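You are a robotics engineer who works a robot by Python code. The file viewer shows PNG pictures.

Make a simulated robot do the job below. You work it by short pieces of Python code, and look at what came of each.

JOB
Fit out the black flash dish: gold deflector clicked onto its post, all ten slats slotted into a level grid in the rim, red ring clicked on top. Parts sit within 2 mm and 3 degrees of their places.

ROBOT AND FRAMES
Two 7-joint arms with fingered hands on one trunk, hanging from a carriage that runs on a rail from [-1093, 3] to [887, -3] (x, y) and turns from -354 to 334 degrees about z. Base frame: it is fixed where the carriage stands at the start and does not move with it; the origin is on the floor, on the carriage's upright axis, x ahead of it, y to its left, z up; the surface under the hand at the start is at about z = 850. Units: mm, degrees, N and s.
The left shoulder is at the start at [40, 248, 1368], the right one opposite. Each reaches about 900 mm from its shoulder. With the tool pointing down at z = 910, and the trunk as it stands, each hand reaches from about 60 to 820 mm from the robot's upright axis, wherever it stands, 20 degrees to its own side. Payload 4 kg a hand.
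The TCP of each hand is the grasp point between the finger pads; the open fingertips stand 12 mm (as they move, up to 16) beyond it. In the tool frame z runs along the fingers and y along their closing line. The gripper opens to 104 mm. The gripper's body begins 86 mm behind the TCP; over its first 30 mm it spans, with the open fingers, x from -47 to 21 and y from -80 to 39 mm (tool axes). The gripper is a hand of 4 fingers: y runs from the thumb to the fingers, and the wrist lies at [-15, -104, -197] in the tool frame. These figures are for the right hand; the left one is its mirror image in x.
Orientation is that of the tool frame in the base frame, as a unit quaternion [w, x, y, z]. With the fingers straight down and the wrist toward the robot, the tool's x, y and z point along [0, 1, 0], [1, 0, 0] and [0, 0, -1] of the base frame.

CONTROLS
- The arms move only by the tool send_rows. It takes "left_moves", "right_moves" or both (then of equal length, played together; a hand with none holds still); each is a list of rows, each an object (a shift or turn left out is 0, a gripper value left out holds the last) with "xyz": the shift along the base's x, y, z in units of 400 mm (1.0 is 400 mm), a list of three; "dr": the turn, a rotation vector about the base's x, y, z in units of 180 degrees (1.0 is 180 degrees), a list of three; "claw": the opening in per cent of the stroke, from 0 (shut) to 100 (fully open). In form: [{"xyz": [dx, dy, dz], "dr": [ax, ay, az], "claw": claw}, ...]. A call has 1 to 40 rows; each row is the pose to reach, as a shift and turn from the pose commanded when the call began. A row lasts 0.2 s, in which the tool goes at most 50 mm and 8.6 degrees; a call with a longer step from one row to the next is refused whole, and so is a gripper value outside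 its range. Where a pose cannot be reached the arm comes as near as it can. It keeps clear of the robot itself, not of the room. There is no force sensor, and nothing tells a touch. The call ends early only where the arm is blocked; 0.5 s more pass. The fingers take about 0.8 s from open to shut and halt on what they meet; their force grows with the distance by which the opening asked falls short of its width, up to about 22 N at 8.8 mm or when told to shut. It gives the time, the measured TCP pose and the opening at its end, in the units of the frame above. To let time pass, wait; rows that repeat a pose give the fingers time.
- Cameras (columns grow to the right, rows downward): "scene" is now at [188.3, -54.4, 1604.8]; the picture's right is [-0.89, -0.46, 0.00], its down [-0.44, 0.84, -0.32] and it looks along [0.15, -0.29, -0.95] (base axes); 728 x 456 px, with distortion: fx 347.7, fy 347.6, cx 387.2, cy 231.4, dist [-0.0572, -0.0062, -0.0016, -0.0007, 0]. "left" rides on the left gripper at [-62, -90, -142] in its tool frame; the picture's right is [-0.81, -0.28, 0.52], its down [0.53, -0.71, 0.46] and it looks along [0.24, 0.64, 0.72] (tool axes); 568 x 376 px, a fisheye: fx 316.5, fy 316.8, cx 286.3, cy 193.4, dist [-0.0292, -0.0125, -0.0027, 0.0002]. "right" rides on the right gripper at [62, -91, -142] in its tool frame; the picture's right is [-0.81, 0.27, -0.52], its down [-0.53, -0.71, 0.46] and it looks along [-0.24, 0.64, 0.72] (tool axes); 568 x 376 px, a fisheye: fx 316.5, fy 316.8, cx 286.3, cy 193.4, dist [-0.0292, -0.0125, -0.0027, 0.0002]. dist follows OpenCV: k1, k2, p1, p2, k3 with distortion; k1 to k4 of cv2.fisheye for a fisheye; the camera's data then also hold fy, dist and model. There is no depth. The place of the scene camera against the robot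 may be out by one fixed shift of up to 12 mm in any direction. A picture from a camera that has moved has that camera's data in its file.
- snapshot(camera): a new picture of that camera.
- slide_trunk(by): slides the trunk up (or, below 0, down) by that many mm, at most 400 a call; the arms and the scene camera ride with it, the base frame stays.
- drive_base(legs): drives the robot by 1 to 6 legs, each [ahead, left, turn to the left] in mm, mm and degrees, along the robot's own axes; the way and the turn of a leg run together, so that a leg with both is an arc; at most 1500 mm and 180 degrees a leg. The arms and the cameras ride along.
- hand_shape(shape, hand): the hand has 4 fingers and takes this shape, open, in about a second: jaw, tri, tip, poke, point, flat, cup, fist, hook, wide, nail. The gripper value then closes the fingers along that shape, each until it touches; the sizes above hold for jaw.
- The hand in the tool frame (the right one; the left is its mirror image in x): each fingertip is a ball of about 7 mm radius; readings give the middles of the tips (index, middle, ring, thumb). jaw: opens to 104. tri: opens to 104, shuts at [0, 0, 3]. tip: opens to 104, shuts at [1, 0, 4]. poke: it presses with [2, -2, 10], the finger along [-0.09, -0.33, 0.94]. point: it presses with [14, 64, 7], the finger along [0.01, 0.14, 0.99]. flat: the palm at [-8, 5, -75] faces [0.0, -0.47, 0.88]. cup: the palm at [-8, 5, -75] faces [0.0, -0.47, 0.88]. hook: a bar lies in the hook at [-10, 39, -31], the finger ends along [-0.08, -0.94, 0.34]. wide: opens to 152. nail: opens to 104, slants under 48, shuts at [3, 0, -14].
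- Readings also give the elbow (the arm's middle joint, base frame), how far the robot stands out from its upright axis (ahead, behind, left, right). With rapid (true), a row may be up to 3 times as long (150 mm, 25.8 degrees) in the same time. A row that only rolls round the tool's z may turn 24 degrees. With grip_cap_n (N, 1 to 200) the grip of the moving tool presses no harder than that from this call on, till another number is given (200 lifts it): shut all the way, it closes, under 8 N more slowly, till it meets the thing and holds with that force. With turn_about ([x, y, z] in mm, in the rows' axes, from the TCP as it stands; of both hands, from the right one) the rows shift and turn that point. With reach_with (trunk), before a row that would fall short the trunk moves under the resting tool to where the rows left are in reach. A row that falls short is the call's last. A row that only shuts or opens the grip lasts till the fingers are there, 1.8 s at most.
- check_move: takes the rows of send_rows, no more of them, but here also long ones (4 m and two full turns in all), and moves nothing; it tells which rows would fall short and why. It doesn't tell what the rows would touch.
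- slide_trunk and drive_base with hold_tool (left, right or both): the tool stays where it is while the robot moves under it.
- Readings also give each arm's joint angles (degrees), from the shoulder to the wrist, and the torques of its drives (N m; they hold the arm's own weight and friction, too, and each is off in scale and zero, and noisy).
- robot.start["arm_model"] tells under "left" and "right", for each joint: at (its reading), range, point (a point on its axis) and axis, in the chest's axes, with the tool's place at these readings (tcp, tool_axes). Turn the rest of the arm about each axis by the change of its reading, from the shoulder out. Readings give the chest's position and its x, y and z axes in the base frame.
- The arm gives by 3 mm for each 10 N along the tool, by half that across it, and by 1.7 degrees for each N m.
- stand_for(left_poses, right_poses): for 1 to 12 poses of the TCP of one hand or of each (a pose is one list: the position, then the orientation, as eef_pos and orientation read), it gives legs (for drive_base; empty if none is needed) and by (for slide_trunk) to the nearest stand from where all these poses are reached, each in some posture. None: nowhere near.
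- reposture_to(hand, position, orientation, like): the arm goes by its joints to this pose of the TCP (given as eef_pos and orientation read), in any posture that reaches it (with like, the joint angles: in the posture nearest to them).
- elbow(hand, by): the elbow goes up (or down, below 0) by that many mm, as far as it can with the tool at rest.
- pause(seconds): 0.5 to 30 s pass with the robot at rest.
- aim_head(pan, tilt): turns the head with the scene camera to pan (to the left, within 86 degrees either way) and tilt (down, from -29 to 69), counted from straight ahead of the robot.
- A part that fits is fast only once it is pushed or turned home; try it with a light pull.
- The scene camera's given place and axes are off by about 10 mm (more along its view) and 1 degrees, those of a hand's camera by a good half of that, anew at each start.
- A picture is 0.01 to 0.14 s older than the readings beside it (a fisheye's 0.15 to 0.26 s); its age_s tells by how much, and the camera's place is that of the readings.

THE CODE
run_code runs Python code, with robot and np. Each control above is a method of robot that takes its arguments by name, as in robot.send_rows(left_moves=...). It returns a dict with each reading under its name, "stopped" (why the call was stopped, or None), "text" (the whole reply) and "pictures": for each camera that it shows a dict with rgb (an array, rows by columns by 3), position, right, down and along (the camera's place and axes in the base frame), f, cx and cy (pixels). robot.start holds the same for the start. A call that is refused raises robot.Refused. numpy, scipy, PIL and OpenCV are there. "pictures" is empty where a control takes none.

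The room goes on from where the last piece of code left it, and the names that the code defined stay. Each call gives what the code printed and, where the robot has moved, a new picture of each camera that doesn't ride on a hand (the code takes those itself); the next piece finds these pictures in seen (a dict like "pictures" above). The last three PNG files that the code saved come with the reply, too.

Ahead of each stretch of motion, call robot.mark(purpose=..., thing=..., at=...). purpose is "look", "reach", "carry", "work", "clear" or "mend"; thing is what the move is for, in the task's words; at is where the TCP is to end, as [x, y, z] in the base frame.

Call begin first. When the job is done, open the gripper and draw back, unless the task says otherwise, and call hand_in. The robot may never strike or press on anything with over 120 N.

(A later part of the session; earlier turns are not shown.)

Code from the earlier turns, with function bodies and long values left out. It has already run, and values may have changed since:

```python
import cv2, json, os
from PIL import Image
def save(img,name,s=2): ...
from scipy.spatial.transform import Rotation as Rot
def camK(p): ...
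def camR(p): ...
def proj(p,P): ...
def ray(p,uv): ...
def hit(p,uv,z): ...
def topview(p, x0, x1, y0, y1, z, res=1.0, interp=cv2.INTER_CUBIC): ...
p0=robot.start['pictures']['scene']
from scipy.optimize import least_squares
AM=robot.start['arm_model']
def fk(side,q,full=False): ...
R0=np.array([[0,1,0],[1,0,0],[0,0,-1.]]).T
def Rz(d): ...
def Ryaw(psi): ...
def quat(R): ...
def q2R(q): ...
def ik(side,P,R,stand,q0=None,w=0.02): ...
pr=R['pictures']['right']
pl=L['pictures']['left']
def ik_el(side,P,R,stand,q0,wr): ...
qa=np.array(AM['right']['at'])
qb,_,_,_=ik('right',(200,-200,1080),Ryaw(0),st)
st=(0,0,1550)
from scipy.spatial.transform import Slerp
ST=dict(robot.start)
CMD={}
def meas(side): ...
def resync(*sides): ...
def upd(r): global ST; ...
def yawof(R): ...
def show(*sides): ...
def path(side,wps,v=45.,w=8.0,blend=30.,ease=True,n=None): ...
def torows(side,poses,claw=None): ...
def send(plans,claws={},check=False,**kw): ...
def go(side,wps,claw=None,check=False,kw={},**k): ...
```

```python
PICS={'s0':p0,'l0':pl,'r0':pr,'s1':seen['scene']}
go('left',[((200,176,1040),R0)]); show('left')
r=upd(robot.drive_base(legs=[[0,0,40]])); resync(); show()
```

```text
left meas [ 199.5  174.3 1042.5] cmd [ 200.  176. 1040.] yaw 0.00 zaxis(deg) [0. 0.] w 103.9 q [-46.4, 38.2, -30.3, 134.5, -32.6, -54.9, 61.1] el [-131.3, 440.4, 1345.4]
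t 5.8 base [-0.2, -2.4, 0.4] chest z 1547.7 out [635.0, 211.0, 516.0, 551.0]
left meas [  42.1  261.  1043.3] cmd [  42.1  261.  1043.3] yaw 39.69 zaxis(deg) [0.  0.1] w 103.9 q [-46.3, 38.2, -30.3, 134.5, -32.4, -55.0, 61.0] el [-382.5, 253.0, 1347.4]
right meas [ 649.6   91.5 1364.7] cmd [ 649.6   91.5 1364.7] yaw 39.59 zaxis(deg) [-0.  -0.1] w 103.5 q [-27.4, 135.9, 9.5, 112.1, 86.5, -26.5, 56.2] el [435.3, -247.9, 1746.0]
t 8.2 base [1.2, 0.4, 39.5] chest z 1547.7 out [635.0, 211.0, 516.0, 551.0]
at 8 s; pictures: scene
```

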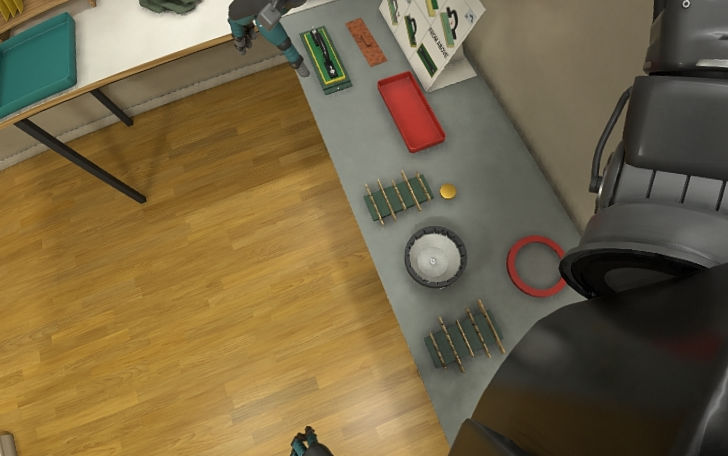

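```python
PICS['s2']=seen['scene']
hd=39.6; Pt=np.array([200,-200,1050.]); Pc=Pt-[0,0,1548]
rg=np.array(AM['right']['range'])
def f(q):
    T,A=fk('right',q); return np.r_[T-Pc,200*Rot.from_matrix(A@R0.T).as_rotvec(),q[1]-20]
s=least_squares(f,[-50,20,-20,130,-20,-45,40.],bounds=(rg[:,0],rg[:,1])); qb=s.x; print(qb,s.cost)
qa=np.array(ST['right_joint angles'])
for t in np.linspace(0,1,11):
    T,A,pts=fk('right',qa+(qb-qa)*t,True); print(round(t,1),'tcp',Rz(hd)@T+[0,0,1548],'elbow',Rz(hd)@pts[3]+[0,0,1548],'wrist',Rz(hd)@pts[5]+[0,0,1548],np.hypot(*pts[3][:2]).round())
```

```text
[-58.9  20.  -13.4 136.7 -22.7 -43.2  35.5] 1.827761401252338e-25
0.0 tcp [ 649.3   92.  1361.9] elbow [ 435.3 -250.4 1744.1] wrist [ 578.6   13.8 1559.2] 502.0
0.1 tcp [ 640.7   43.5 1294.7] elbow [ 451.6 -293.6 1692.8] wrist [ 580.7  -29.6 1497.4] 539.0
0.2 tcp [ 616.5    2.4 1229. ] elbow [ 453.5 -334.2 1637.4] wrist [ 566.9  -67.9 1435.5] 563.0
0.3 tcp [ 578.9  -29.7 1168.8] elbow [ 440.4 -370.7 1580.9] wrist [ 538.5  -99.6 1377.4] 576.0
0.4 tcp [ 531.6  -51.8 1117.4] elbow [ 412.9 -401.8 1526.5] wrist [ 498.2 -123.7 1326.6] 576.0
0.5 tcp [ 478.7  -63.7 1077.2] elbow [ 372.3 -425.8 1476.9] wrist [ 449.3 -139.4 1285.6] 566.0
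0.6 tcp [ 425.   -66.1 1049.3] elbow [ 320.7 -441.6 1434.6] wrist [ 395.7 -146.6 1256. ] 546.0
0.7 tcp [ 375.   -60.7 1034. ] elbow [ 260.8 -447.9 1401.4] wrist [ 341.4 -145.5 1238.2] 518.0
0.8 tcp [ 332.7  -50.  1030.2] elbow [ 195.9 -444.  1378.3] wrist [ 290.4 -137.2 1231.8] 485.0
0.9 tcp [ 301.1  -37.3 1036.3] elbow [ 129.3 -429.4 1365.9] wrist [ 246.  -123.  1235.5] 448.0
1.0 tcp [ 281.6  -26.6 1050. ] elbow [  64.7 -404.2 1363.8] wrist [ 210.7 -104.8 1247.2] 409.0
at 8 s; pictures: none, as the robot has not moved
```

```python
Pw=Rz(hd)@Pt
r=upd(robot.reposture_to(hand='right',position=[float(x) for x in Pw],orientation=quat(Ryaw(hd)),like=[float(x) for x in qb])); resync(); show()
```

```text
left meas [  42.1  261.  1043.2] cmd [  42.1  261.  1043.2] yaw 39.69 zaxis(deg) [0.  0.1] w 103.9 q [-46.3, 38.2, -30.3, 134.4, -32.4, -55.0, 61.0] el [-385.3, 252.0, 1350.1]
right meas [ 281.1  -25.9 1050.5] cmd [ 281.1  -25.9 1050.5] yaw 39.84 zaxis(deg) [ 0.1 -0.2] w 103.9 q [-59.1, 18.8, -13.0, 136.4, -22.2, -42.6, 33.9] el [56.8, -400.8, 1366.8]
t 12.9 base [1.2, 0.4, 39.5] chest z 1548.0 out [276.0, 287.0, 516.0, 414.0]
at 13 s; pictures: scene
```

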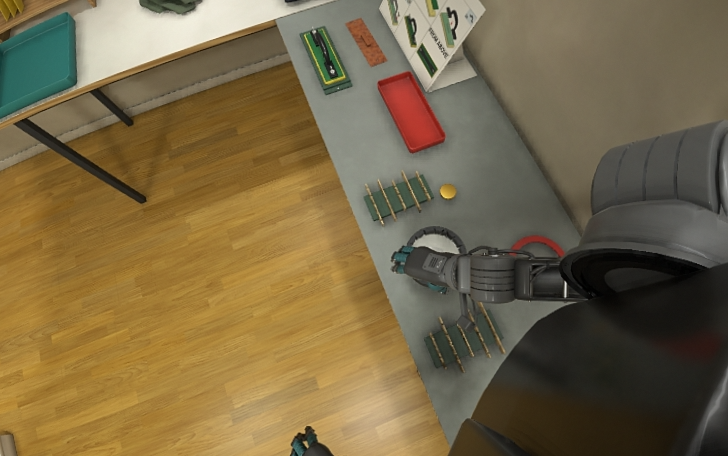

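```python
def snap(cam,name=None):
    p=robot.snapshot(camera=cam)['pictures'][cam]; p=dict(p); p['cam']=cam
    if cam!='scene': p['tcp']=meas(cam); p['cmd']=CMD[cam]; p['tips']=ST[cam+'_fingertips']
    if name: PICS[name]=p
    return p
PICS['s3']=seen['scene']
snap('right','r1'); save(PICS['r1']['rgb'],'r.png',2)
d=333; h=np.radians(39.6)
r=upd(robot.drive_base(legs=[[d*np.cos(h),-d*np.sin(h),0],[0,0,-129.6]])); resync(); show()
r=upd(robot.aim_head(pan=0,tilt=69))
snap('left','l2');snap('right','r2')
save(PICS['l2']['rgb'],'l.png',2); save(PICS['r2']['rgb'],'r2.png',2)
```

```text
left meas [ 504.9 -203.4 1043.1] cmd [ 504.9 -203.4 1043.1] yaw -90.92 zaxis(deg) [-0.1  0. ] w 103.9 q [-46.3, 38.2, -30.3, 134.4, -32.4, -55.0, 61.0] el [774.2, 126.2, 1345.0]
right meas [ 129.8 -198.  1049.9] cmd [ 129.8 -198.  1049.9] yaw -90.69 zaxis(deg) [-0.  -0.1] w 103.9 q [-59.1, 18.9, -12.9, 136.4, -22.2, -42.5, 33.9] el [-12.7, 215.4, 1366.2]
t 20.4 base [334.3, 0.5, -90.8] chest z 1549.8 out [276.0, 287.0, 516.0, 414.0]
at 22 s; pictures: scene, r.png, l.png, r2.png
```

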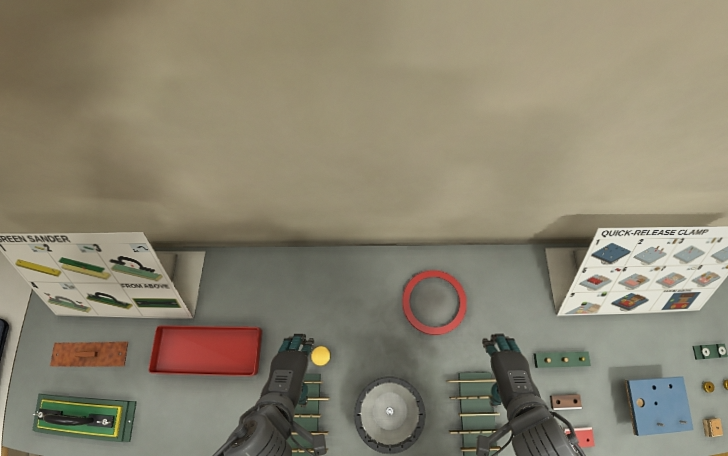

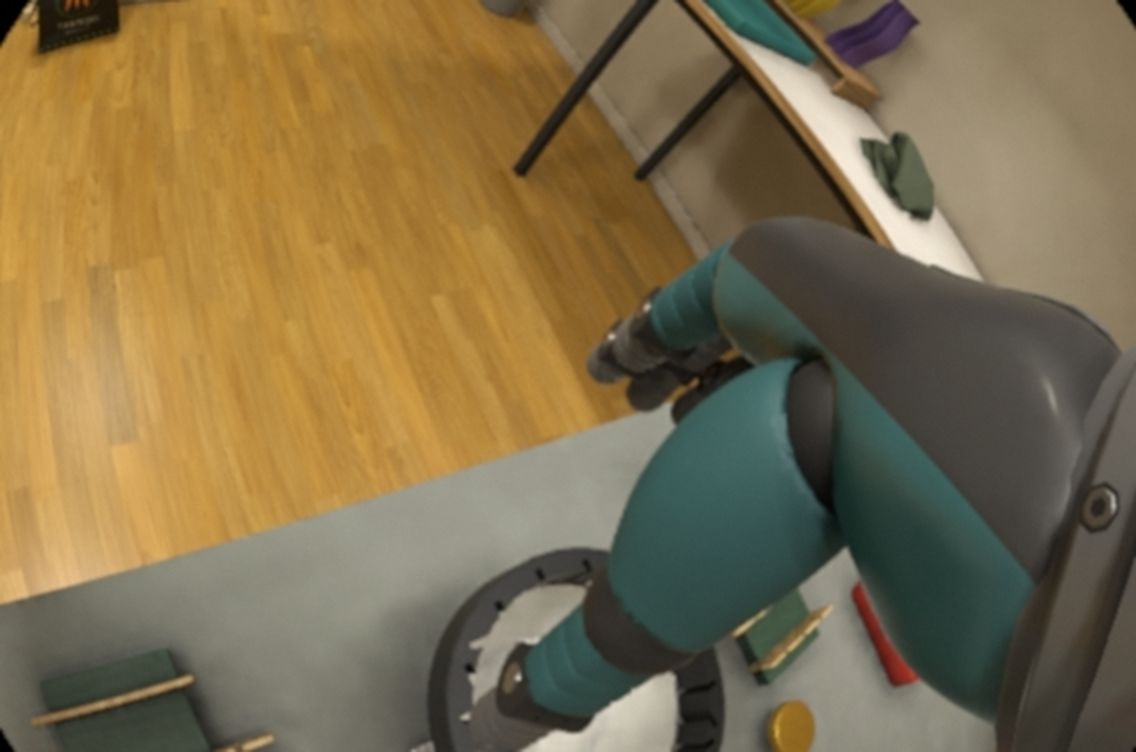

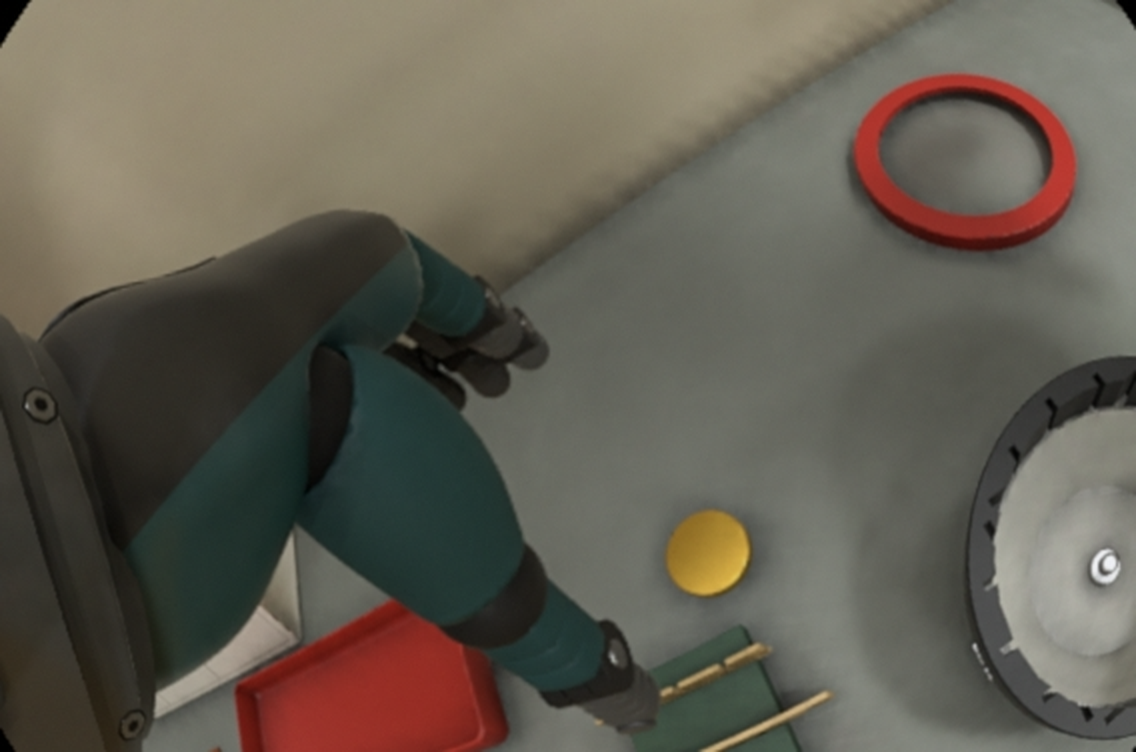

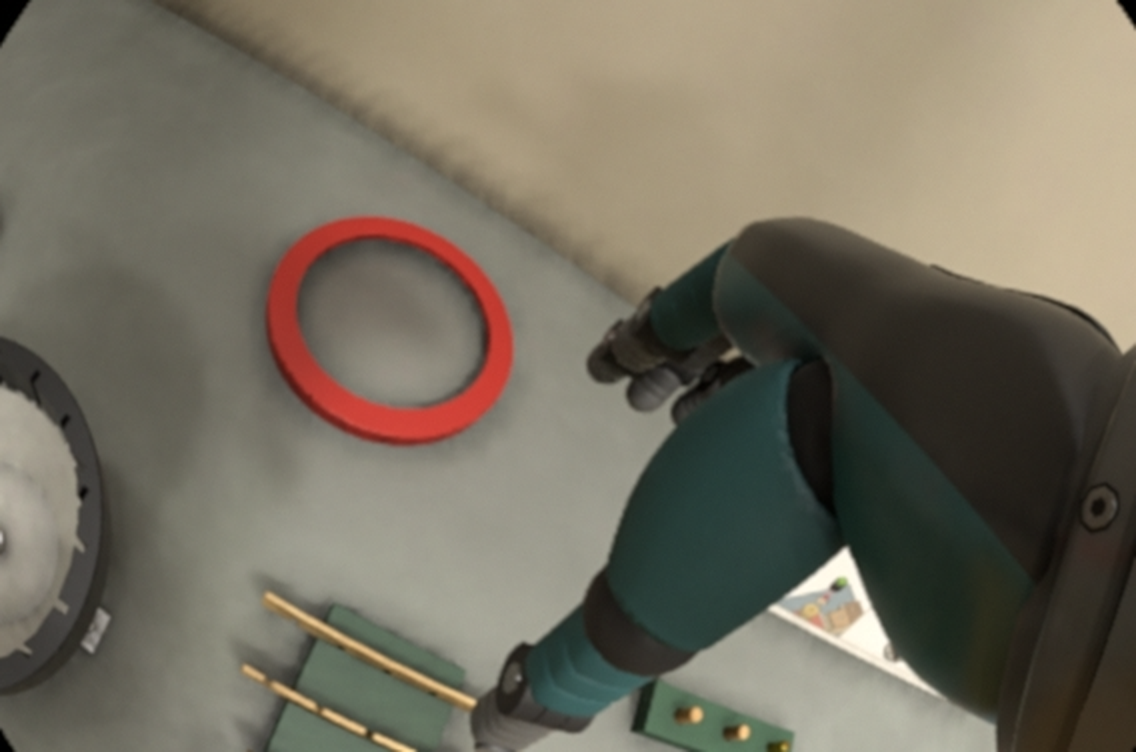

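```python
PICS['s4']=seen['scene']
def crop(p,u0,v0,u1,v1,s=6,name='crop.png',marks=None,gamma=1.0,grid=20,ret=False):
    img=p['rgb'][v0:v1,u0:u1].astype(np.float32)/255; img=(img**gamma*255).astype(np.uint8)
    im=cv2.resize(img,None,fx=s,fy=s,interpolation=cv2.INTER_CUBIC)
    if grid:
        for u in range((u0//grid+1)*grid,u1,grid):
            x=int((u-u0+.5)*s); cv2.line(im,(x,0),(x,8),(255,255,0),1); cv2.putText(im,str(u),(x-12,20),0,0.4,(255,255,0),1)
        for v in range((v0//grid+1)*grid,v1,grid):
            y=int((v-v0+.5)*s); cv2.line(im,(0,y),(8,y),(255,255,0),1); cv2.putText(im,str(v),(10,y+4),0,0.4,(255,255,0),1)
    for m in (marks or []):
        uv,col=m[0],m[1]; pts=((np.asarray(uv).reshape(-1,2)-[u0,v0]+.5)*s-.5)
        if len(m)>2 and m[2]=='l': cv2.polylines(im,[np.round(pts*16).astype(np.int32)],False,col,1,cv2.LINE_AA,4)
        else:
            for q in pts: cv2.circle(im,tuple(int(x) for x in np.round(q*16)),24,col,-1,cv2.LINE_AA,4)
    if ret: return im
    Image.fromarray(im).save(name)
def tri(obs):
    A=np.zeros((3,3));b=np.zeros(3);rs=[]
    for p,uv in obs:
        d=ray(p,uv)[0]; M=np.eye(3)-np.outer(d,d); A+=M; b+=M@p['position']; rs.append((M,p['position']))
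    X=np.linalg.solve(A,b); return X,np.array([np.linalg.norm(M@(X-c)) for M,c in rs])
crop(PICS['l2'],320,170,568,376,5,'a.png',gamma=0.7)
crop(PICS['r1'],200,260,440,376,6,'b.png',gamma=0.7)
crop(PICS['r2'],0,100,270,376,4,'c.png',gamma=0.7)
print('gold',tri([(PICS['l2'],(354,276)),(PICS['r0'],(92,310)),(PICS['r1'],(395,362))]))
print('post',tri([(PICS['l2'],(554,281)),(PICS['s0'],(342,286)),(PICS['s4'],(389,410))]))
for k in ('l2','r2','s4'): print(k,PICS[k]['position'])
```

```text
gold (array([ 505.6, -238.6,  869.7]), array([4. , 2.6, 2.3]))
post (array([ 330.1, -120.1,  869.4]), array([7.2, 3.7, 5.1]))
l2 [ 442.5 -113.1 1184.6]
r2 [ 195.8 -108.4 1192.6]
s4 [ 330.  -226.6 1789.4]
at 22 s; pictures: a.png, b.png, c.png
```

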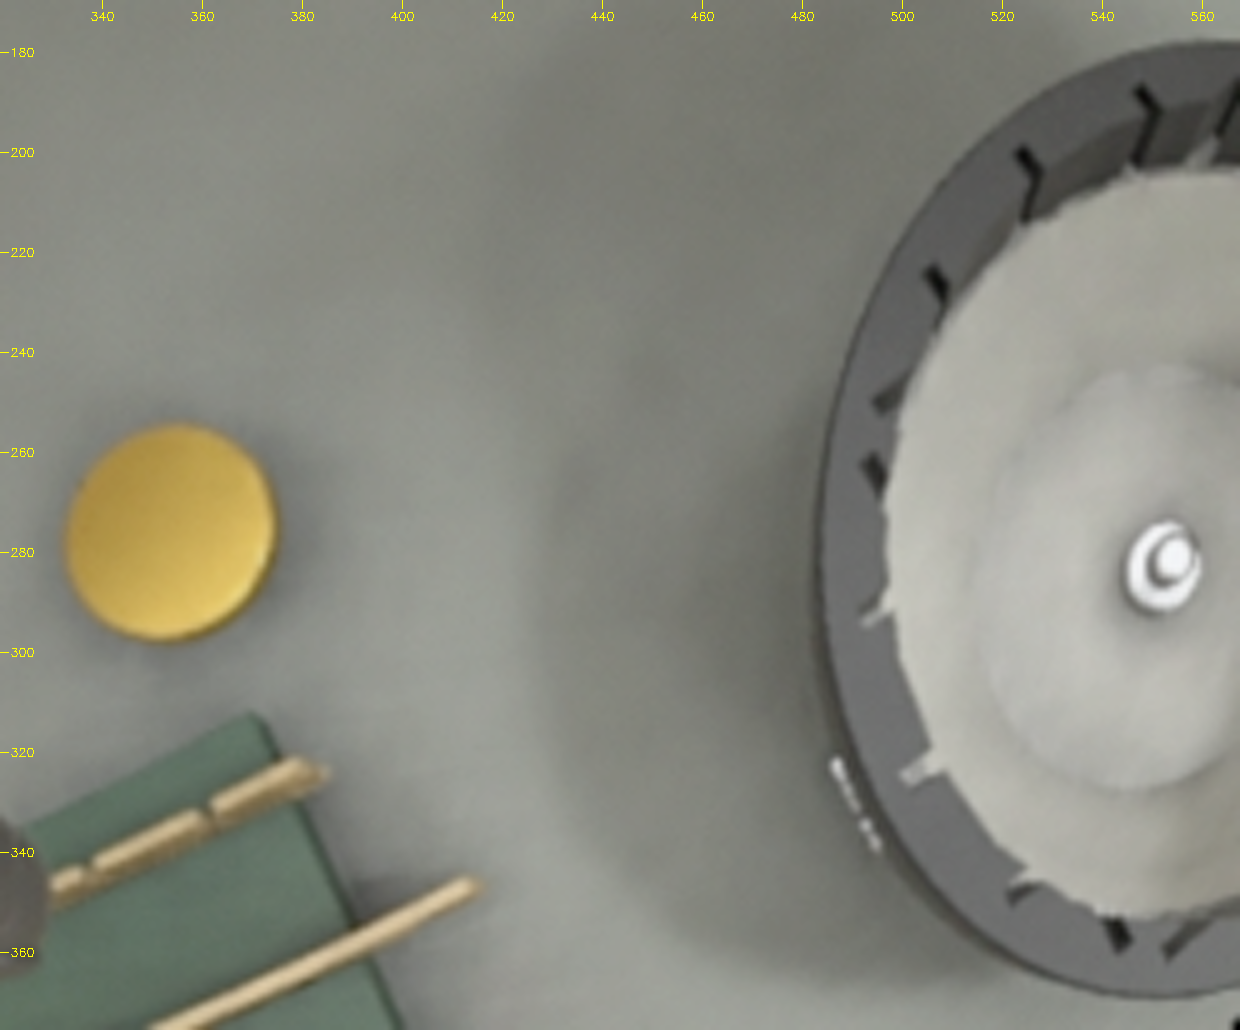

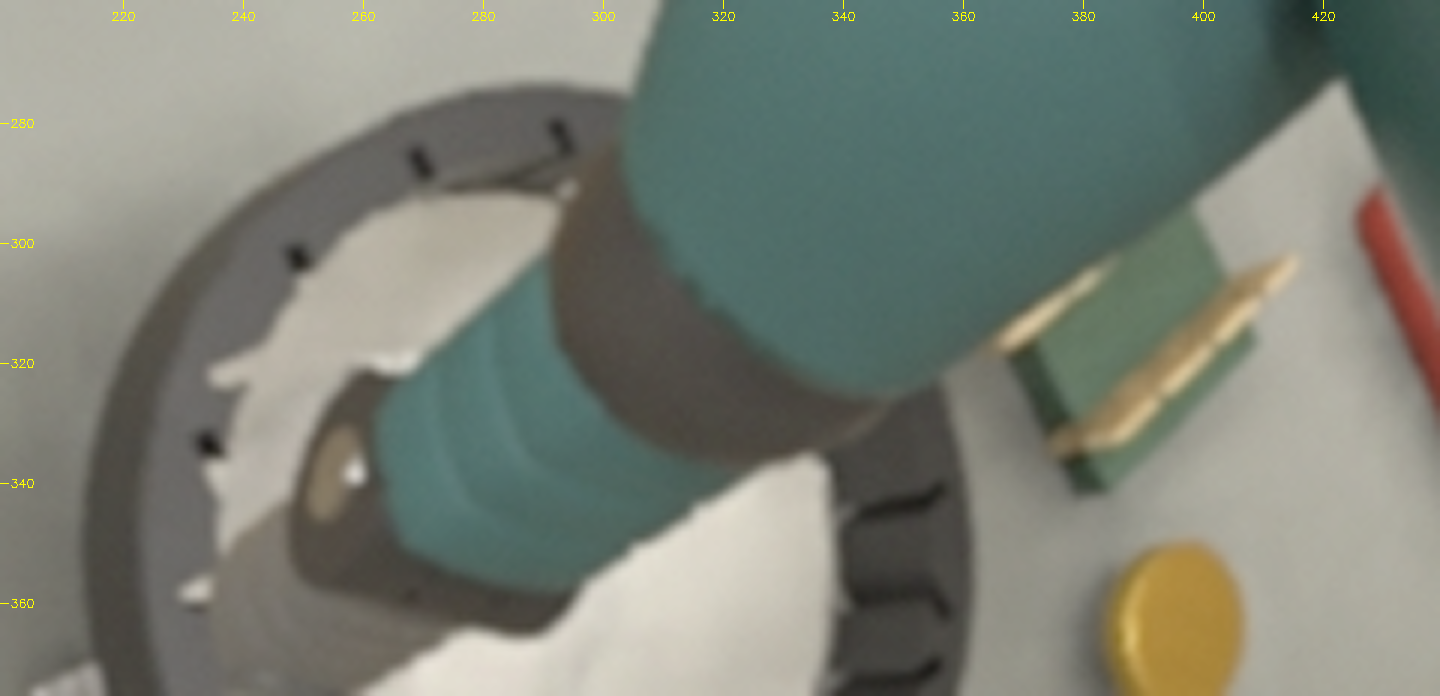

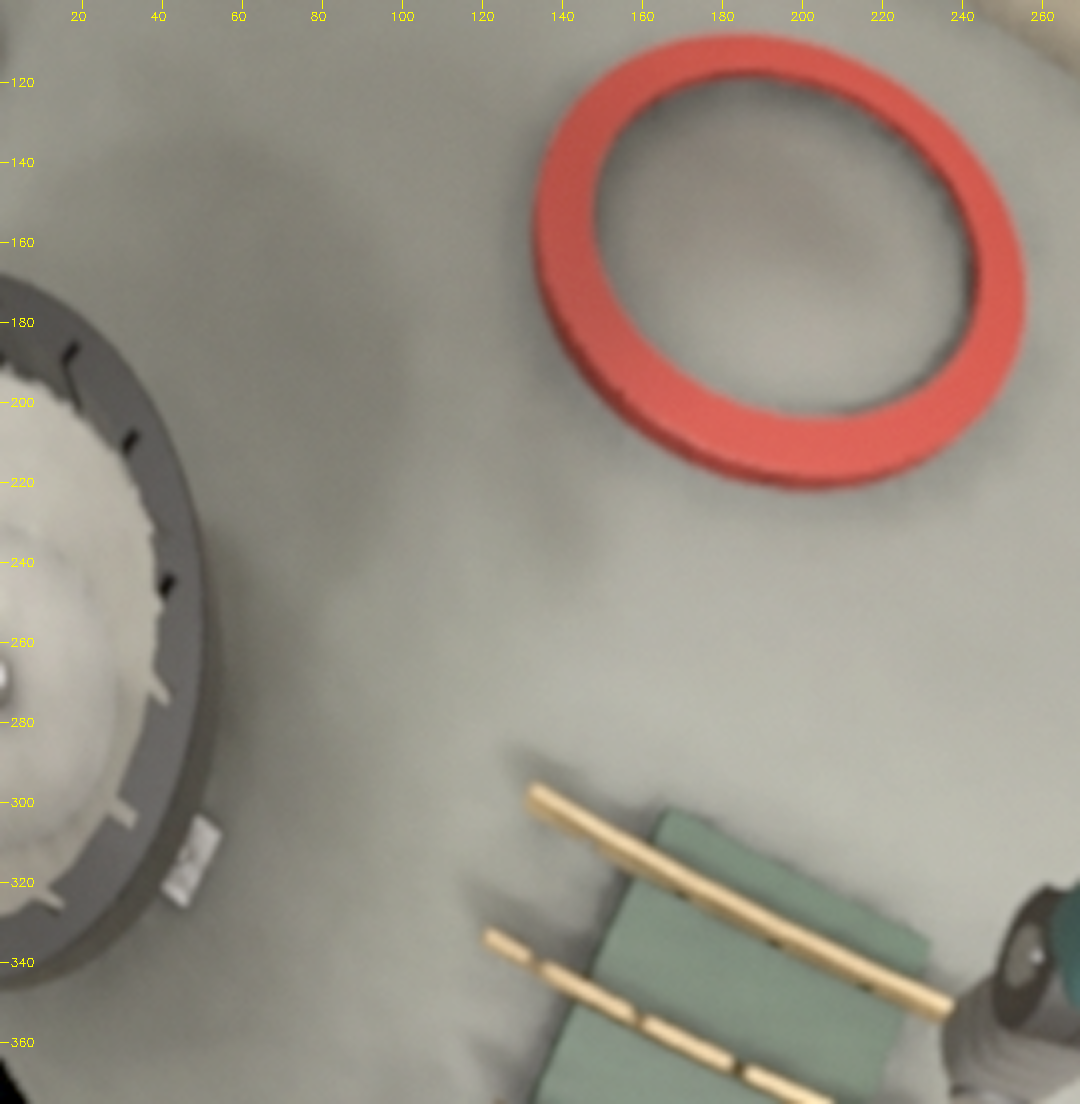

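```python
robot.mark(purpose='reach',thing='gold deflector',at=[506,-239,868])
r=upd(robot.hand_shape(shape='tri',hand='left')); print(ST['left_fingertips'],ST['left_grip_width'])
snap('left','l2b')
print(go('left',[((506,-232,990),Ryaw(-180))],check=True))
go('left',[((506,-232,990),Ryaw(-180))],claw=75); show('left'); print(ST['left_fingertips'])
snap('left','l3'); snap('right','r3'); save(PICS['l3']['rgb'],'l.png',2); save(PICS['l2b']['rgb'],'l2.png',2)
```

```text
[[-7.8, 58.7, 3.1], [8.8, 58.7, 4.4], [25.2, -8.1, -51.1], [-0.8, -58.5, 2.4]] 102.2
every row is in reach
left fingertips at the last pose, as now bent (base frame): [[448.0, -224.0, 987.0], [447.0, -241.0, 986.0], [514.0, -257.0, 1041.0], [565.0, -232.0, 988.0]]
left meas [ 507.  -233.8  990. ] cmd [ 506. -232.  990.] yaw -179.84 zaxis(deg) [ 0.1 -0.2] w 80.3 q [25.4, 65.1, -85.8, 115.0, 68.1, -25.3, -48.4] el [862.0, -120.5, 1404.6]
t 26.0 base [334.4, 0.5, -90.7] chest z 1549.8 out [299.0, 287.0, 600.0, 414.0]
[[-8.9, 45.3, 3.4], [8.8, 45.6, 4.9], [25.1, -6.7, -55.1], [-0.5, -47.5, 3.6]]
at 26 s; pictures: scene, l.png, l2.png
```

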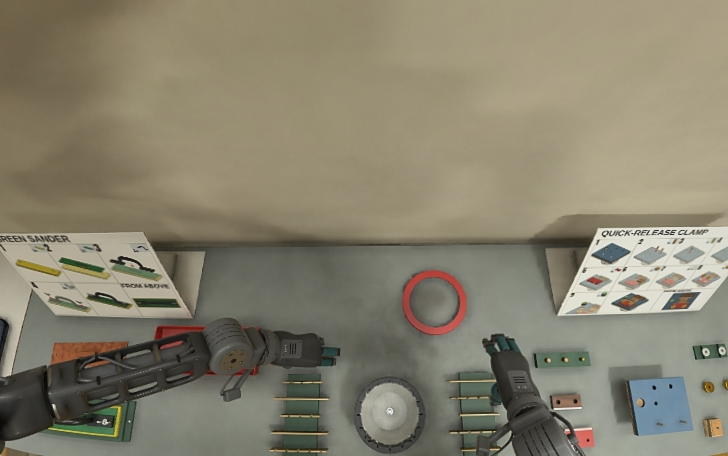

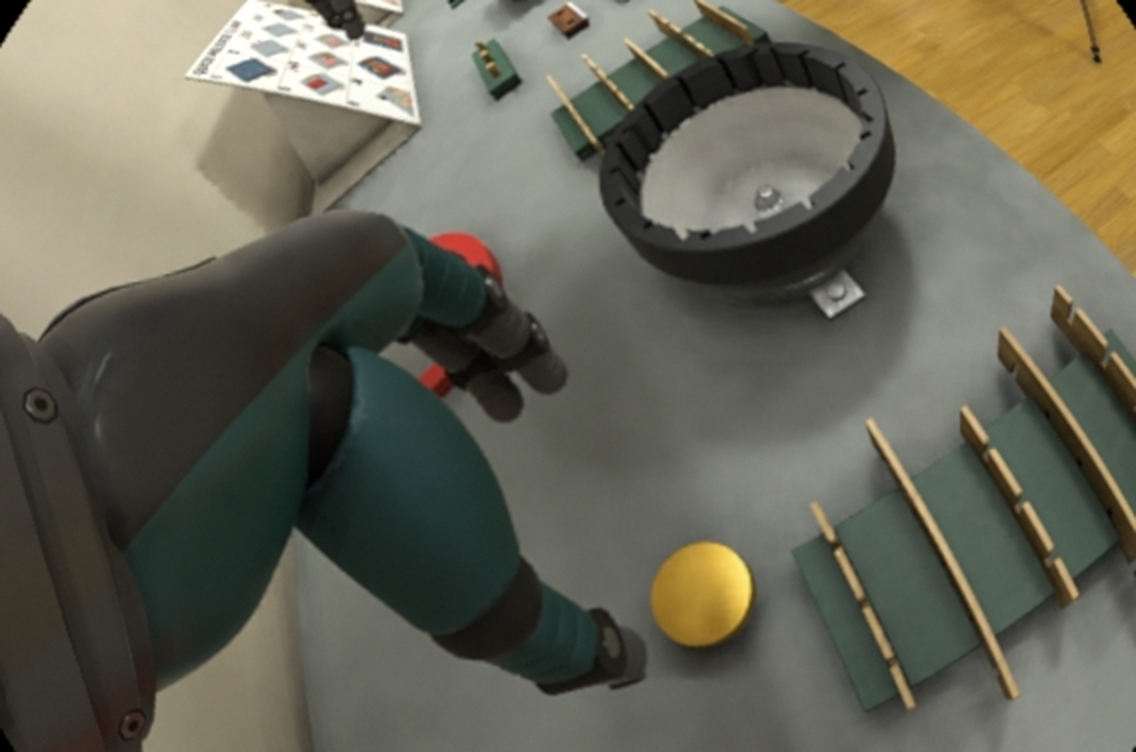

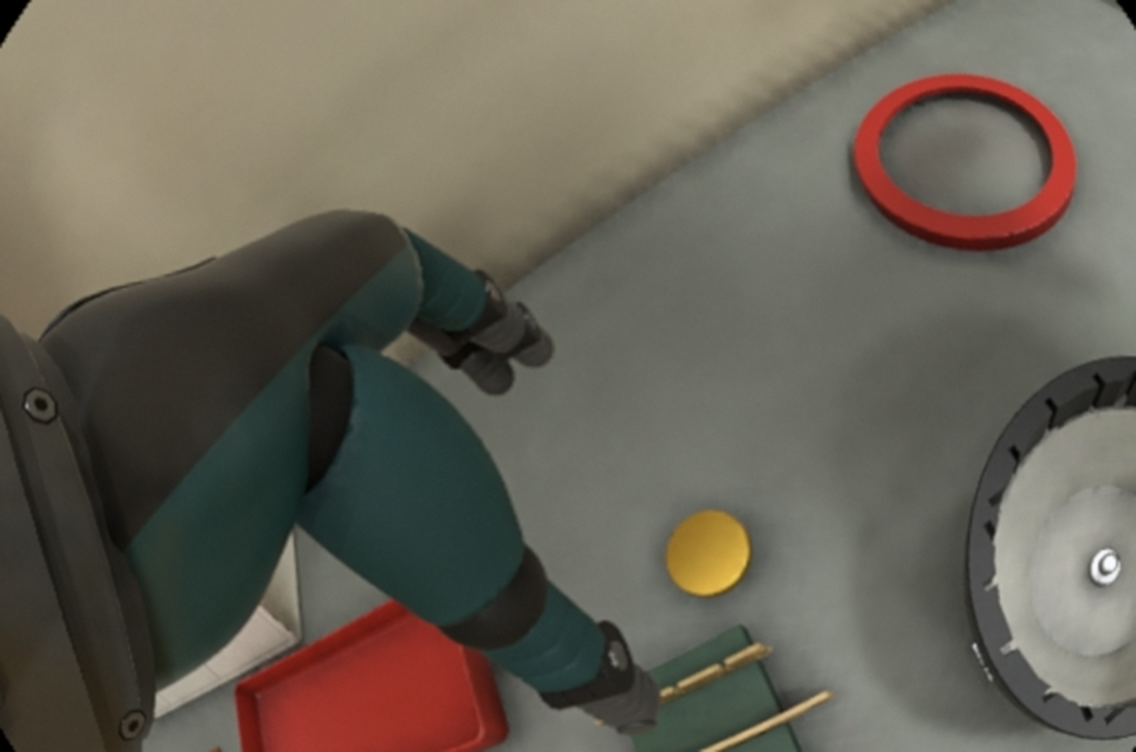

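```python
crop(PICS['l3'],290,10,460,170,7,'a.png',gamma=0.6)
crop(PICS['l3'],310,130,568,370,5,'b.png',gamma=0.8)
crop(PICS['l3'],220,0,400,90,7,'c.png',gamma=0.8)
```

```text
at 26 s; pictures: a.png, b.png, c.png
```

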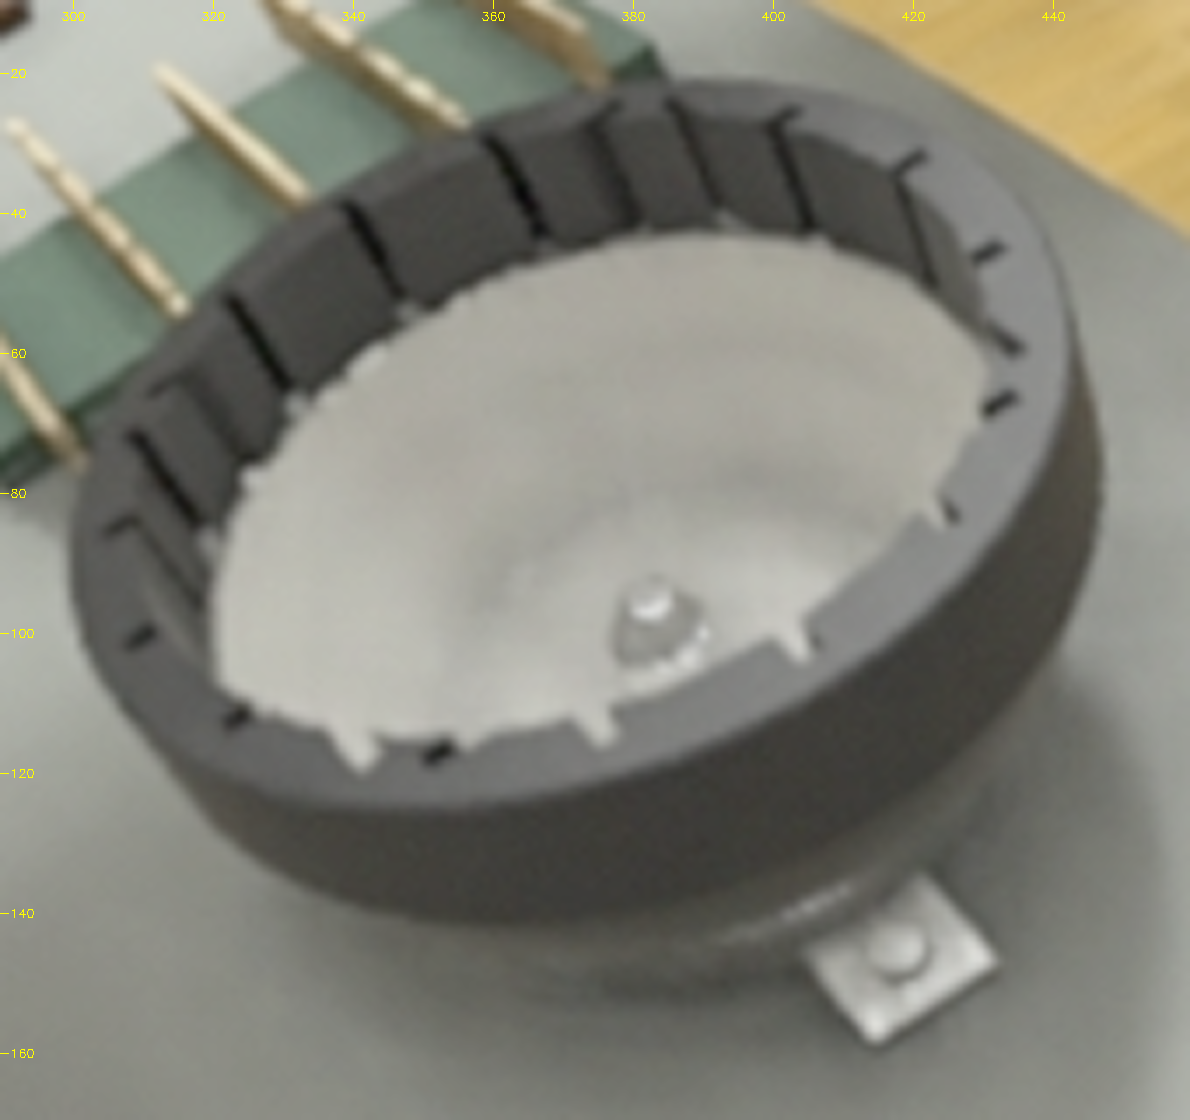

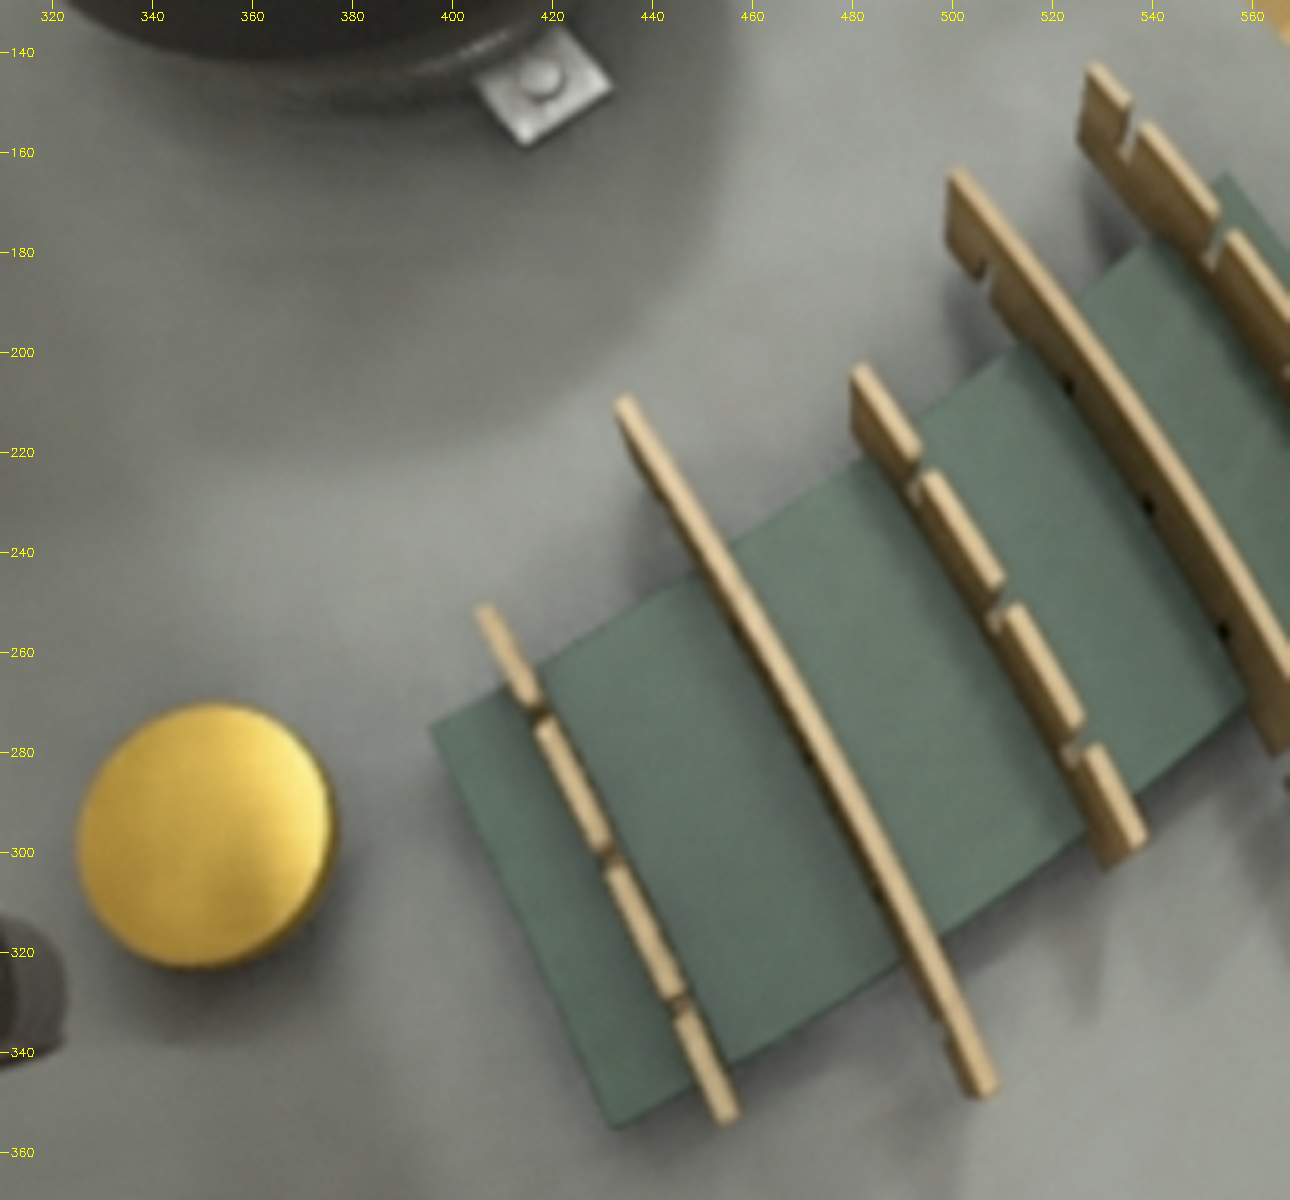

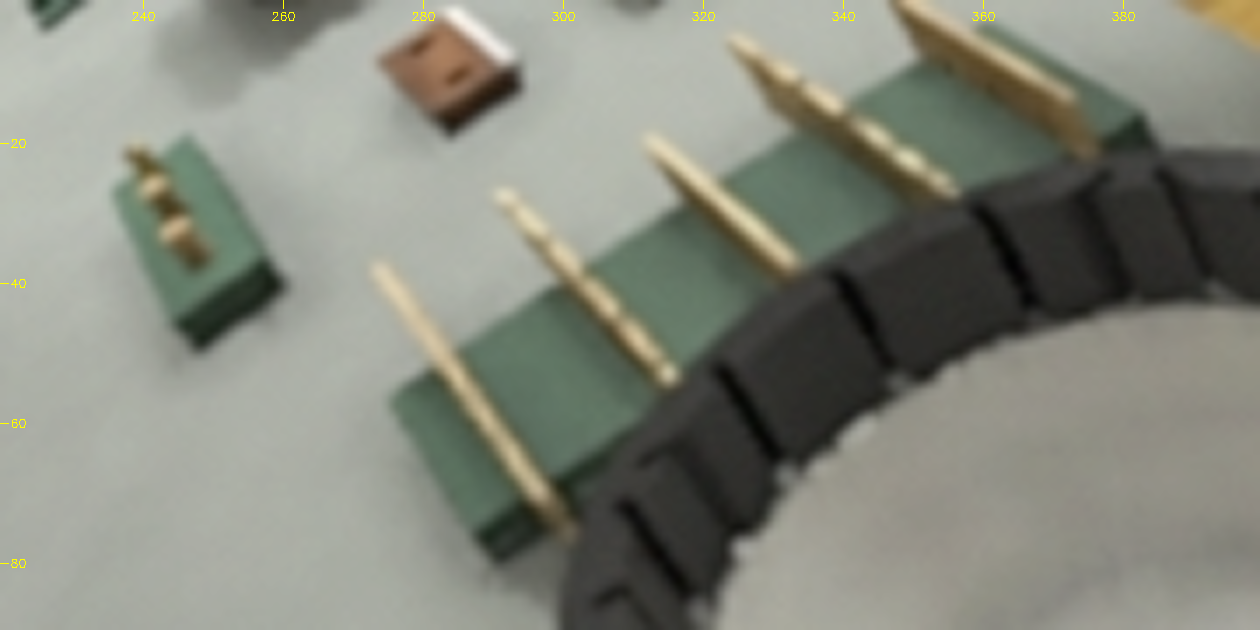

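```python
np.set_printoptions(precision=2,suppress=True,linewidth=170)
for k,c in (('l0','left'),('r0','right')):
    PICS[k]=dict(PICS[k]); PICS[k]['cam']=c; PICS[k]['tcp']=(np.array(robot.start[c+'_eef_pos']),q2R(robot.start[c+'_orientation'])); PICS[k]['tips']=robot.start[c+'_fingertips']
for k in PICS:
    if k[0]=='s': PICS[k]=dict(PICS[k]); PICS[k]['cam']='scene'
for k,p in PICS.items():
    if p['cam']=='scene': continue
    T,A=p['tcp']; print(k,p['position'],'mount',A.T@(p['position']-T),np.degrees(Rot.from_matrix(camR(p)@A).as_rotvec()),p['age_s'])
a=robot.snapshot(camera='left'); b=robot.snapshot(camera='left'); print(a['text']); print(a['taken'])
ia=a['pictures']['left']['rgb'].astype(float); ib=b['pictures']['left']['rgb'].astype(float)
print(a['pictures']['left']['position'],b['pictures']['left']['position'],(ia-ib).std())
```

```text
l0 [ 546.9  103.7 1248.3] mount [ -64.2   -89.6  -140.56] [ 33.28  48.32 142.51] 0.229
r0 [ 468.2 -281.9 1322.2] mount [  62.4  -90.6 -141.6] [  33.35  -48.29 -142.52] 0.185
r1 [ 173.3  -36.8 1191.7] mount [  60.32  -89.89 -141.27] [  33.25  -48.46 -142.56] 0.185
l2 [ 442.5 -113.1 1184.6] mount [ -63.86  -89.31 -141.6 ] [ 33.48  48.23 142.48] 0.211
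r2 [ 195.8 -108.4 1192.6] mount [  64.9   -90.45 -142.7 ] [  33.55  -48.31 -142.46] 0.167
l2b [ 442.5 -113.1 1184.7] mount [ -63.86  -89.21 -141.6 ] [ 33.49  48.23 142.48] 0.211
l3 [ 595.7 -170.1 1130.4] mount [ -62.85  -89.08 -140.54] [ 33.28  48.17 142.56] 0.212
r3 [ 195.8 -108.4 1192.5] mount [  65.    -90.45 -142.6 ] [  33.58  -48.31 -142.45] 0.168
taken

[ 595.7 -170.1 1130.4] [ 595.7 -170.1 1130.4] 1.9302537472141832
at 26 s; pictures: none, as the robot has not moved
```

```python
crop(PICS['r0'],0,160,130,340,6,'a.png',gamma=0.8,grid=10)
crop(PICS['l0'],500,200,568,335,8,'b.png',gamma=0.8,grid=10)
P=PICS
print('rackA corner',tri([(P['l2'],(370,312)),(P['l3'],(395.5,274.5))]))
print('A1 end',tri([(P['l2'],(379.5,322.5)),(P['l3'],(406,250.5))]))
print('A2 end',tri([(P['l2'],(414.5,346)),(P['l3'],(434,208.5))]))
print('gold',tri([(P['l2'],(353.5,275.5)),(P['l3'],(350.5,296.5))]))
print('pin',tri([(P['l2'],(554,281.5)),(P['l3'],(382.7,96))]))
print('slot',tri([(P['l2'],(500.5,325)),(P['l3'],(376,116))]),tri([(P['l2'],(492,294)),(P['l3'],(341.5,119.5))]))
print('B1',tri([(P['r2'],(133,297.5)),(P['l3'],(299,71))]),tri([(P['r2'],(237,352)),(P['l3'],(273.5,37))]))
```

```text
rackA corner (array([ 509.65, -194.74,  870.64]), array([1.22, 1.22]))
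A1 end (array([ 501.88, -176.43,  887.08]), array([0.94, 0.94]))
A2 end (array([ 481.98, -138.52,  884.14]), array([1.64, 1.64]))
gold (array([ 508.5 , -238.  ,  875.06]), array([1.71, 1.71]))
pin (array([ 339.03, -110.07,  888.75]), array([2.72, 2.72]))
slot (array([ 406.8 , -124.53,  933.67]), array([12.11, 12.11])) (array([ 403.69, -150.13,  948.62]), array([13.64, 13.64]))
B1 (array([ 196.15, -167.23,  886.53]), array([1.07, 1.07])) (array([  86.9 , -164.21,  906.69]), array([3.4, 3.4]))
at 26 s; pictures: a.png, b.png
```

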